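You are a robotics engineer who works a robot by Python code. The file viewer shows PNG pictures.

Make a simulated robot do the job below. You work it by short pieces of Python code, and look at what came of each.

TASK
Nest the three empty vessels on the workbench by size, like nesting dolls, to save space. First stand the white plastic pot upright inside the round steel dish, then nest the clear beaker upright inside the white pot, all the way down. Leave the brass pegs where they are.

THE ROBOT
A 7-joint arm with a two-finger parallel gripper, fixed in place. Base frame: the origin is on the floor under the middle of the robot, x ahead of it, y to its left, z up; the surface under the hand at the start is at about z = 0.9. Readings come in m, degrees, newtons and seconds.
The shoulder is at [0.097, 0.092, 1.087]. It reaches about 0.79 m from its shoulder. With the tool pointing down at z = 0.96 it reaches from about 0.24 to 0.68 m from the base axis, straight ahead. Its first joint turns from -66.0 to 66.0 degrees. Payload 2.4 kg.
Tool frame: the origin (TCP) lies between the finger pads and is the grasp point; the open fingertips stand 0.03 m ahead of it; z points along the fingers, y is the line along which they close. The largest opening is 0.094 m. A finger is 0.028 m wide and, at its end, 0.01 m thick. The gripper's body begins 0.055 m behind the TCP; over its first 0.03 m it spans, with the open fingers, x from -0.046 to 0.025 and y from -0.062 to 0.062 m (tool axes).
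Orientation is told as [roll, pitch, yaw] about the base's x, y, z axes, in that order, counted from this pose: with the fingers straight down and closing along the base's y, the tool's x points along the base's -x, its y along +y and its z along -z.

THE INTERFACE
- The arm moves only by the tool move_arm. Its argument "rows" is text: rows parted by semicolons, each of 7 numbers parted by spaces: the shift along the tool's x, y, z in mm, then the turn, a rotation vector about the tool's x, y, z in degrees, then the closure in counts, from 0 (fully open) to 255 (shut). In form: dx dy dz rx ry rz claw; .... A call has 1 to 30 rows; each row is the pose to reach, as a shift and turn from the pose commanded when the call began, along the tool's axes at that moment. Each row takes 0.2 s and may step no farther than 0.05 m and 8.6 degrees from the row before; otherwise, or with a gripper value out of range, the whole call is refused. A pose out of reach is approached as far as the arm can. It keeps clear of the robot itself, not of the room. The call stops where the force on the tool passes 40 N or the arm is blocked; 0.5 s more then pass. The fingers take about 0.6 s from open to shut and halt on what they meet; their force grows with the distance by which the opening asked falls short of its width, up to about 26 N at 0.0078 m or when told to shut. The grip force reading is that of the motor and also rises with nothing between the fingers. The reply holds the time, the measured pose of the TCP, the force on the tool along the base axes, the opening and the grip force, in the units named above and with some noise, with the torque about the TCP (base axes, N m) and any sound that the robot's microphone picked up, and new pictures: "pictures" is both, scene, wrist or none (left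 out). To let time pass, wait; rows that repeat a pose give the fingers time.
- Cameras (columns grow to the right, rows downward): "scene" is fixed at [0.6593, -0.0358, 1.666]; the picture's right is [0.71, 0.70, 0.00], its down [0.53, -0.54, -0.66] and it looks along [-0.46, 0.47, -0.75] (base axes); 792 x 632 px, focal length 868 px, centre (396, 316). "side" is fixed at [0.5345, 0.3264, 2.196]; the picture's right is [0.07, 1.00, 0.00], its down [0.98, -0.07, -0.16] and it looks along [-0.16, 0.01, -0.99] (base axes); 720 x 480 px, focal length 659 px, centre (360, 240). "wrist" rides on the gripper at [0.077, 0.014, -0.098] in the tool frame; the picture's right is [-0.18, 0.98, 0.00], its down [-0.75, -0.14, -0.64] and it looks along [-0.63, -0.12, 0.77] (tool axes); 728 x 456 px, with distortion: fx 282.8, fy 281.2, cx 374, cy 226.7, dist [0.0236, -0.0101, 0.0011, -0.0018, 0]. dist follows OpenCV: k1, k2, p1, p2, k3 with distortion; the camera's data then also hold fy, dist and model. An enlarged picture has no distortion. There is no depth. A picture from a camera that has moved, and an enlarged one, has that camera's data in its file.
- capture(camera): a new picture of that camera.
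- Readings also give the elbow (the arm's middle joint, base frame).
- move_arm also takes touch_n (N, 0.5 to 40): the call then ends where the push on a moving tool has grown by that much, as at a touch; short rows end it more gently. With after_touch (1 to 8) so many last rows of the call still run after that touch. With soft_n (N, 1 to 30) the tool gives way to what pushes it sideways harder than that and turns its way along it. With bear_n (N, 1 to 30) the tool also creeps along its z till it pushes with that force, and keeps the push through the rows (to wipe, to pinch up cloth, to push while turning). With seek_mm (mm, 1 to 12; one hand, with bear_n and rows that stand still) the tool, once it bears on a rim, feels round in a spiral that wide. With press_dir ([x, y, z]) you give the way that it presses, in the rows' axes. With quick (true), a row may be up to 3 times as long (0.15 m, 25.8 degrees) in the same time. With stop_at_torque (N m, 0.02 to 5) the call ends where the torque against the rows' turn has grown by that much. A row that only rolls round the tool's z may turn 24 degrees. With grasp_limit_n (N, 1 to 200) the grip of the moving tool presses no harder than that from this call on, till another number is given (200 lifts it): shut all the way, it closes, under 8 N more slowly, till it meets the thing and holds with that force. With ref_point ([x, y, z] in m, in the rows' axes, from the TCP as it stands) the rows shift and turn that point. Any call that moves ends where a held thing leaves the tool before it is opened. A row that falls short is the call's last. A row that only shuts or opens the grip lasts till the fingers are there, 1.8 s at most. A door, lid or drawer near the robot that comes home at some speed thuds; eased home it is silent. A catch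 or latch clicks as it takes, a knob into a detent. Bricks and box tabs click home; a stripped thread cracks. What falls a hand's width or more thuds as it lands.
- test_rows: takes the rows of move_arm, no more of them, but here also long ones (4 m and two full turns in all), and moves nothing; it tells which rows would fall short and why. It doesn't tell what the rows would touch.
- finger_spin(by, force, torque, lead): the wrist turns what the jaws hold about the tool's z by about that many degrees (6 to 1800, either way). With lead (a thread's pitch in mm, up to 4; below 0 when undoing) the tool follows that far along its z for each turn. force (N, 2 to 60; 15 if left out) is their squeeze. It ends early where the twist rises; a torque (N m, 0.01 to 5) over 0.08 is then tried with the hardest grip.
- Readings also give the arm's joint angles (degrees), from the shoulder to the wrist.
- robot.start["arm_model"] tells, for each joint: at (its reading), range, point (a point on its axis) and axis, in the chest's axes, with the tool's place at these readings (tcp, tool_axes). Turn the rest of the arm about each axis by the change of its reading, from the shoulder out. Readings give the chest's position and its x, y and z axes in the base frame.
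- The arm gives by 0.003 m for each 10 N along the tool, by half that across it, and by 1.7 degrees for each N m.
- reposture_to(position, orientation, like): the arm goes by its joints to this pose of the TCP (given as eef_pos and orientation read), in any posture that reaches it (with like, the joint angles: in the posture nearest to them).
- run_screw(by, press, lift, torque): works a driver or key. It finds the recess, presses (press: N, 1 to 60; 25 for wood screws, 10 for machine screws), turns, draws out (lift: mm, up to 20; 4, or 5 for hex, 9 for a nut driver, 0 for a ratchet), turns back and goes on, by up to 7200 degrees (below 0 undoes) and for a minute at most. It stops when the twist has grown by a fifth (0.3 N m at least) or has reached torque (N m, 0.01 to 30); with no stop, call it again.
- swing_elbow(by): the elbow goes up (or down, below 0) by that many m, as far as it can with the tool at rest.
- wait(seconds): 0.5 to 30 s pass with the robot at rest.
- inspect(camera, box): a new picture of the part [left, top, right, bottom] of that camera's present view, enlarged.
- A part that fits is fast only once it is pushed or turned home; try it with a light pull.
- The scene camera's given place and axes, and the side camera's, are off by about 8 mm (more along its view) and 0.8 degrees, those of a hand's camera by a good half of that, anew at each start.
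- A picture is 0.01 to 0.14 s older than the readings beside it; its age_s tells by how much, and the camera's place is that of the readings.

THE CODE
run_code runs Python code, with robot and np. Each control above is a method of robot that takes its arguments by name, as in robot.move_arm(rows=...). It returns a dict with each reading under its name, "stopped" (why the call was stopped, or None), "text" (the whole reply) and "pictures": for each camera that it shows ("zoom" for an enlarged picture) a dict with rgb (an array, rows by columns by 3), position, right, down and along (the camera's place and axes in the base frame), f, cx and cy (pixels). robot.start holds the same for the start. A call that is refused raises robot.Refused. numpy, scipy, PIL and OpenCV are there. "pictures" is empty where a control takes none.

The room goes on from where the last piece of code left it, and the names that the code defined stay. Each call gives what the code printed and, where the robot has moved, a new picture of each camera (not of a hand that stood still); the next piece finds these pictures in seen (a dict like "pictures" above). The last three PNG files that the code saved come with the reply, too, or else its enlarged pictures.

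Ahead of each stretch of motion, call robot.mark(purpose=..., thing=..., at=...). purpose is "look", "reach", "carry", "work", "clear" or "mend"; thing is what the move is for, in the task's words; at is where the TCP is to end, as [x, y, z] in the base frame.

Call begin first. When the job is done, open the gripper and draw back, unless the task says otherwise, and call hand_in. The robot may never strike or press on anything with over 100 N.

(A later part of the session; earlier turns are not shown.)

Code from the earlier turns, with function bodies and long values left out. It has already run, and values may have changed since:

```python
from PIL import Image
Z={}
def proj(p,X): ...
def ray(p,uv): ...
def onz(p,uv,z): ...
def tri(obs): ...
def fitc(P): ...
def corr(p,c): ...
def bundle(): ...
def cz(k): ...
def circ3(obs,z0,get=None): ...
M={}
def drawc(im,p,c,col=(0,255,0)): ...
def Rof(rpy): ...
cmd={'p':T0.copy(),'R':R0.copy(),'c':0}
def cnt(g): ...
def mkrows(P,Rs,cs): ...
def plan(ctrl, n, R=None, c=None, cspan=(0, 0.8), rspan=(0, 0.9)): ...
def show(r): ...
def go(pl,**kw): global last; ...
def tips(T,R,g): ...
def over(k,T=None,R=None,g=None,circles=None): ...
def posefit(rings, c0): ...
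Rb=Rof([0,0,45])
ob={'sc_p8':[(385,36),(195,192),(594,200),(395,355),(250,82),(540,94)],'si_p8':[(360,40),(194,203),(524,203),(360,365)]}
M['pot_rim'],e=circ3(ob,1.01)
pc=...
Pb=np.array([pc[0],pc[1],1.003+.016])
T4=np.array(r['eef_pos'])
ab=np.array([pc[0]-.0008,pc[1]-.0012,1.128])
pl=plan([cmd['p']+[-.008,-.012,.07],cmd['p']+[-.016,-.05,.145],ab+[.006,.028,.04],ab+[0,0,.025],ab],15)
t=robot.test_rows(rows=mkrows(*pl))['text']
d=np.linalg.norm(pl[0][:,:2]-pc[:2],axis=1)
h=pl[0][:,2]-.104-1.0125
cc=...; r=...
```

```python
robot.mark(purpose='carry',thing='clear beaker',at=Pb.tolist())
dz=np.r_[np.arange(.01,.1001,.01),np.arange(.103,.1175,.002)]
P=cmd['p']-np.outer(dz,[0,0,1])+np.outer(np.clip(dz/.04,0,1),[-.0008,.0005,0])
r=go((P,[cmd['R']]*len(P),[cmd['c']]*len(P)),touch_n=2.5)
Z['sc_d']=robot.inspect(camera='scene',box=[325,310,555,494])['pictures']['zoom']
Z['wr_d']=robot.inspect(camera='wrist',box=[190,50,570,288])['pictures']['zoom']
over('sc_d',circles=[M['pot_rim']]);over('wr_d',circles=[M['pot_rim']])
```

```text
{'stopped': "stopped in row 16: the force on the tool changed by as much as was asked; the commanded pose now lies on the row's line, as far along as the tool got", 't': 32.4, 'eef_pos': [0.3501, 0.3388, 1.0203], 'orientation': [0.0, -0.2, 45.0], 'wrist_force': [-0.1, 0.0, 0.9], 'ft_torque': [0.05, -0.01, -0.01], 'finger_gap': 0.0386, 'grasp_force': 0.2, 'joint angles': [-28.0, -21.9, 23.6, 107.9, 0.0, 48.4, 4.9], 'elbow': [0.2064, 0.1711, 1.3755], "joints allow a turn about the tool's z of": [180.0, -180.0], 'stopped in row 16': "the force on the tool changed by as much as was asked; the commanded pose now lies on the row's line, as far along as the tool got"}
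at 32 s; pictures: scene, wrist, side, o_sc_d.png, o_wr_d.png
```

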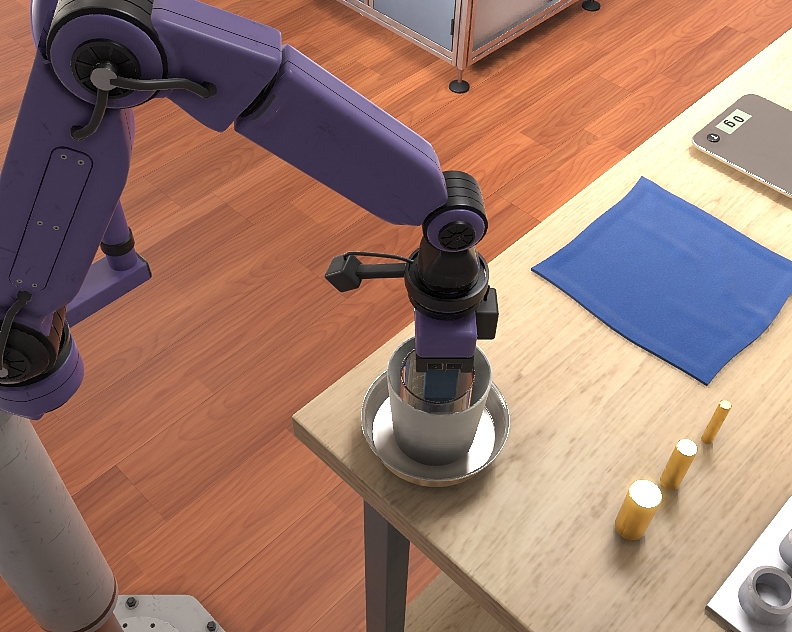

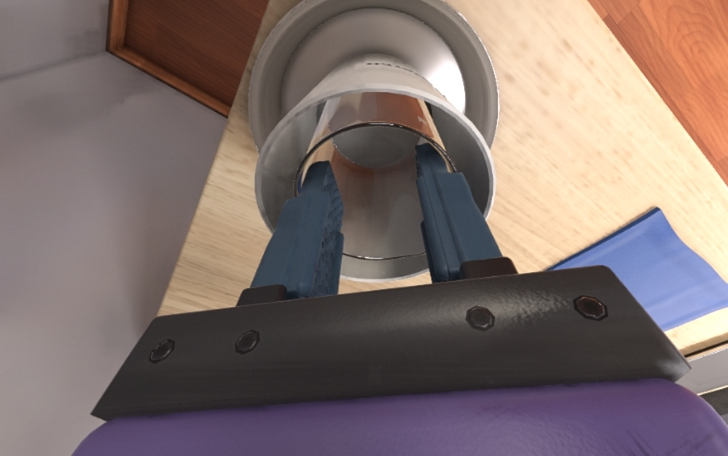

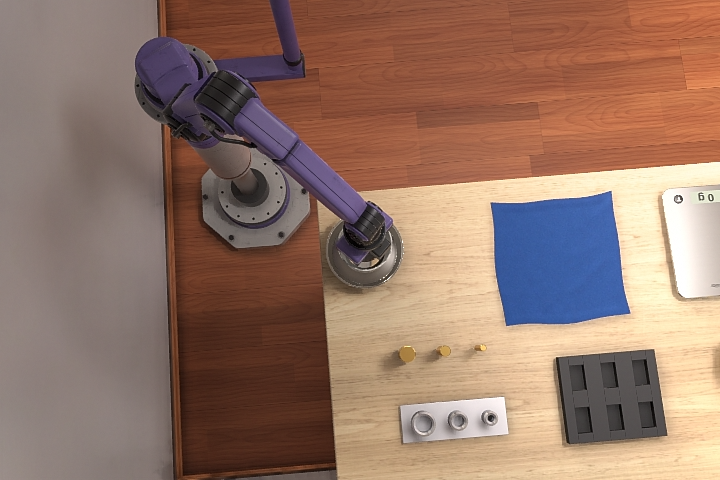

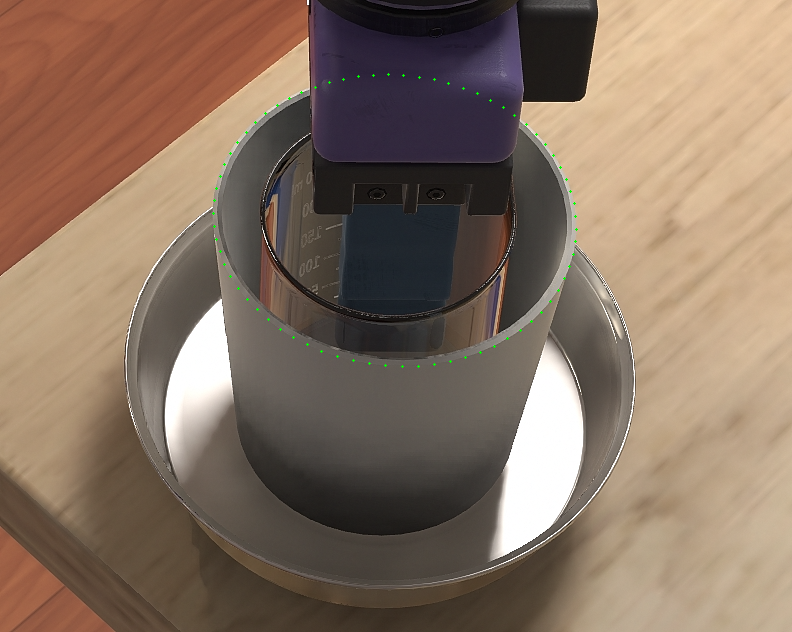

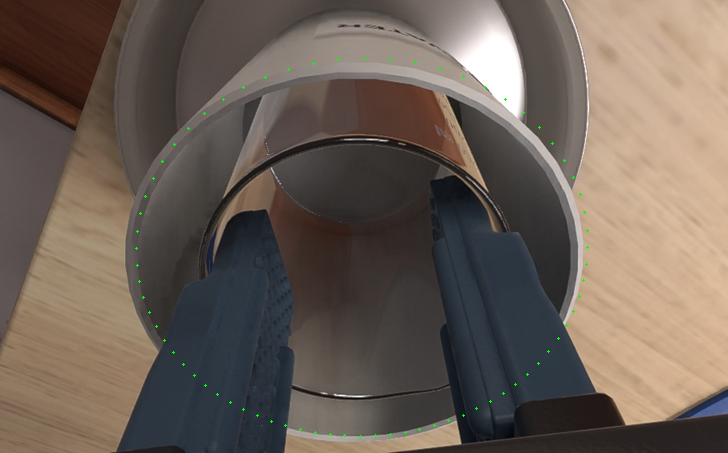

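```python
cmd.update(R=Rb)
end=np.array([.295,.315,1.19])
c22=cnt(.022);sv=cmd['c'];cmd['c']=c22
P,Rs,cs=plan([cmd['p']+[0,0,.08],cmd['p']+[0,0,.13],end],9,c=0,cspan=(.45,.95))
cmd['c']=sv
pl=(np.vstack([cmd['p'],P]),[cmd['R']]+Rs,np.r_[c22,cs]);print(np.c_[pl[0],pl[2]])
t=robot.test_rows(rows=mkrows(*pl))['text'];print(t)
if 'every row' in t:
    robot.mark(purpose='clear',thing='clear beaker',at=end.tolist())
    r=go(pl)
    Z['sc_e']=robot.inspect(camera='scene',box=[335,322,545,490])['pictures']['zoom']
    Z['si_e']=robot.inspect(camera='side',box=[305,210,425,290])['pictures']['zoom']
    Z['sc_g2']=robot.inspect(camera='scene',box=[600,360,792,513])['pictures']['zoom']
    for k in ['sc_e','si_e','sc_g2']:
        Image.fromarray(Z[k]['rgb']).save(k+'.png')
```

```text
[[  0.3501   0.3388   1.0203 195.    ]
 [  0.3501   0.3388   1.0291 195.    ]
 [  0.35     0.3388   1.0465 195.    ]
 [  0.3494   0.3385   1.0709 195.    ]
 [  0.347    0.3375   1.0998 195.    ]
 [  0.3405   0.3347   1.1296 144.0776]
 [  0.3286   0.3295   1.1554  84.5   ]
 [  0.3139   0.3232   1.1738  34.3304]
 [  0.3016   0.3179   1.185    0.    ]
 [  0.295    0.315    1.19     0.    ]]
every row is in reach
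{'stopped': None, 't': 35.4, 'eef_pos': [0.2945, 0.3163, 1.189], 'orientation': [0.0, -0.3, 45.0], 'wrist_force': [0.2, -1.1, -0.3], 'ft_torque': [0.02, -0.01, 0.0], 'finger_gap': 0.094, 'grasp_force': 0.1, 'joint angles': [-31.1, -22.7, 1.7, 98.8, 0.0, 79.4, 8.8], 'elbow': [0.1361, 0.0952, 1.4087], "joints allow a turn about the tool's z of": [170.0, -190.0]}
at 35 s; pictures: scene, wrist, side, sc_e.png, si_e.png, sc_g2.png
```

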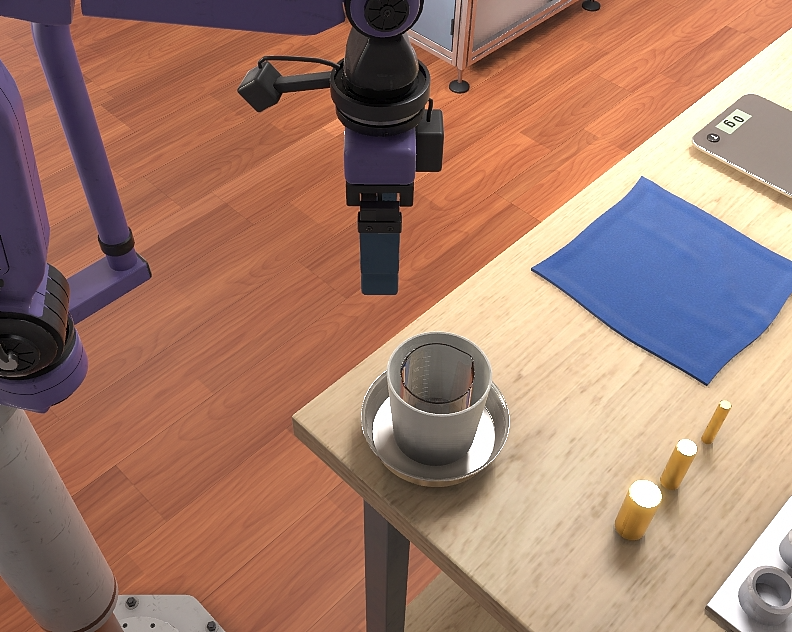

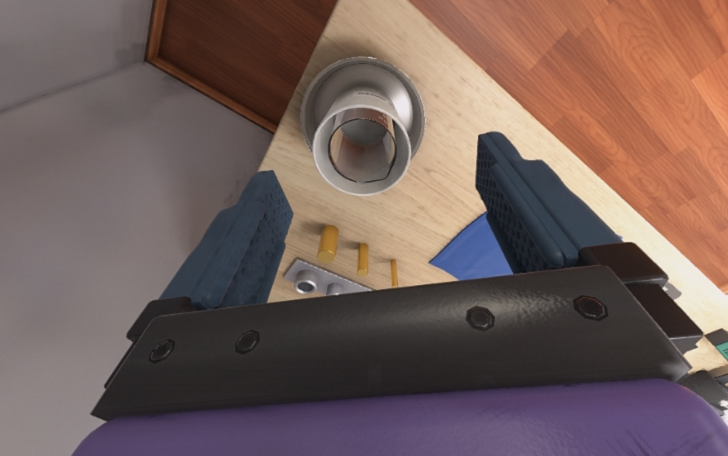

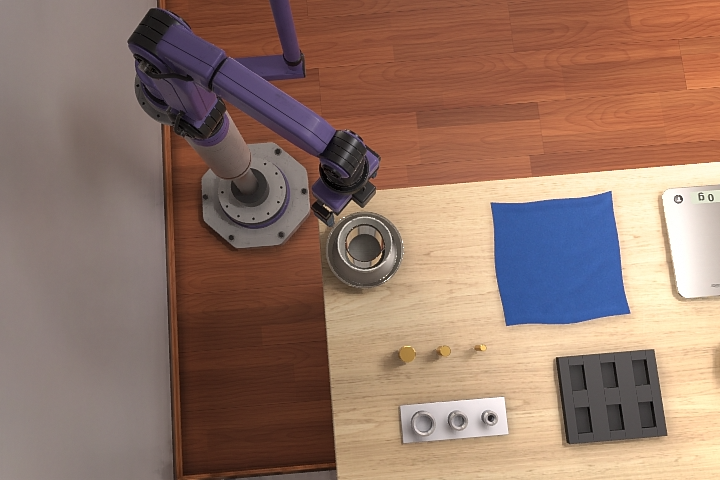

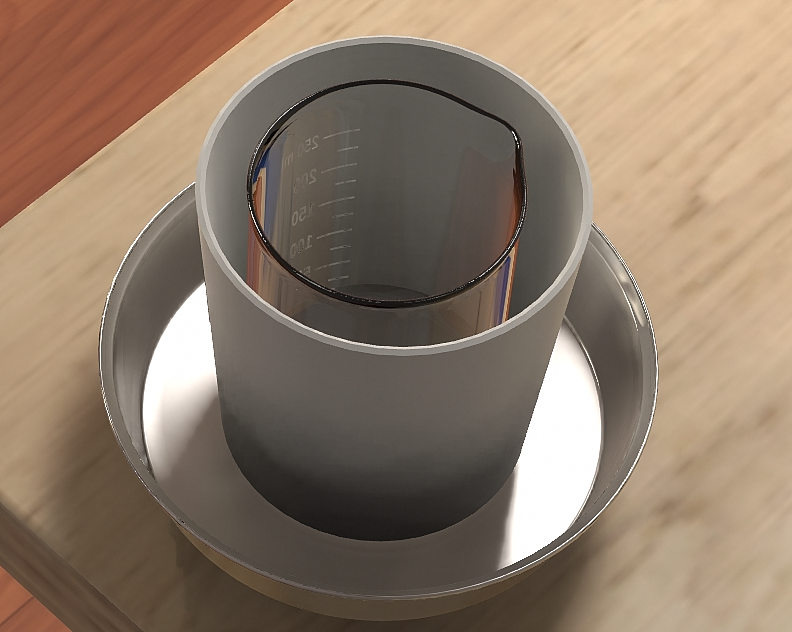

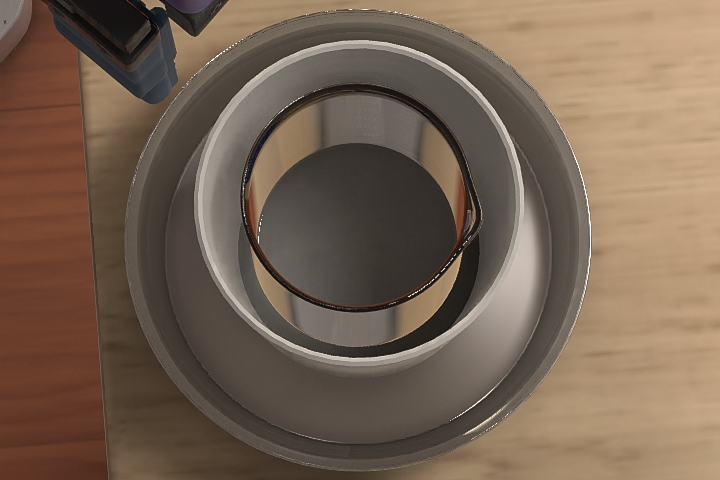

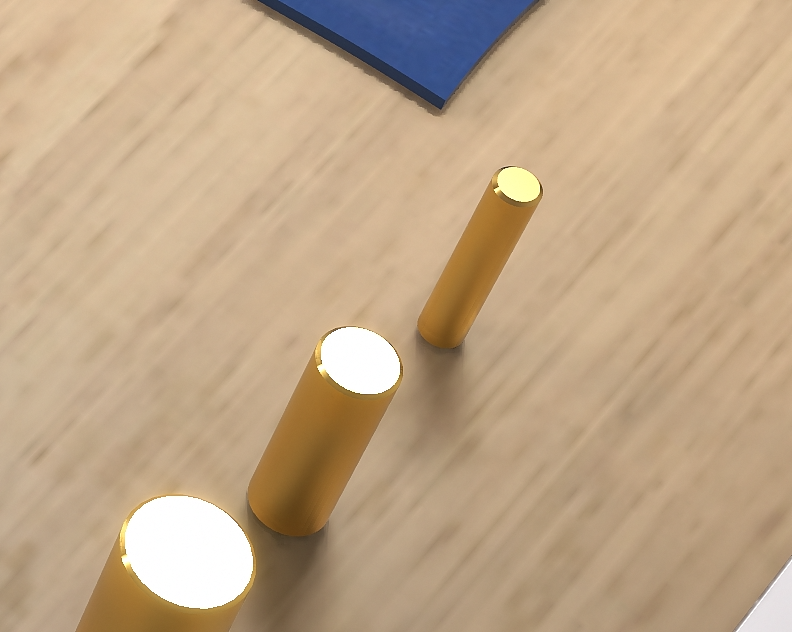

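```python
b,e=circ3({'sc_e':[(385,79),(247,188),(390,308),(300,104),(290,276),(490,276)],'si_e':[(356,83),(240,197),(358,313),(274,116),(274,279),(438,116)]},1.01)
print('beaker rim',b,e,'pot rim',M['pot_rim'])
print('beaker base z',b[2]-(M['bk_rim'][2]-M['bk_base'][2]),'pot floor z',M['pot_rim'][2]-.0957)
```

```text
beaker rim [0.3498 0.3379 1.0104 0.0355] 0.00035547502527040204 pot rim [0.3514 0.3385 1.0121 0.0499]
beaker base z 0.9156890993230565 pot floor z 0.9163819098764966
at 35 s; pictures: none, as the robot has not moved
```

Request:
hand_in()

```text
Handed in.
```

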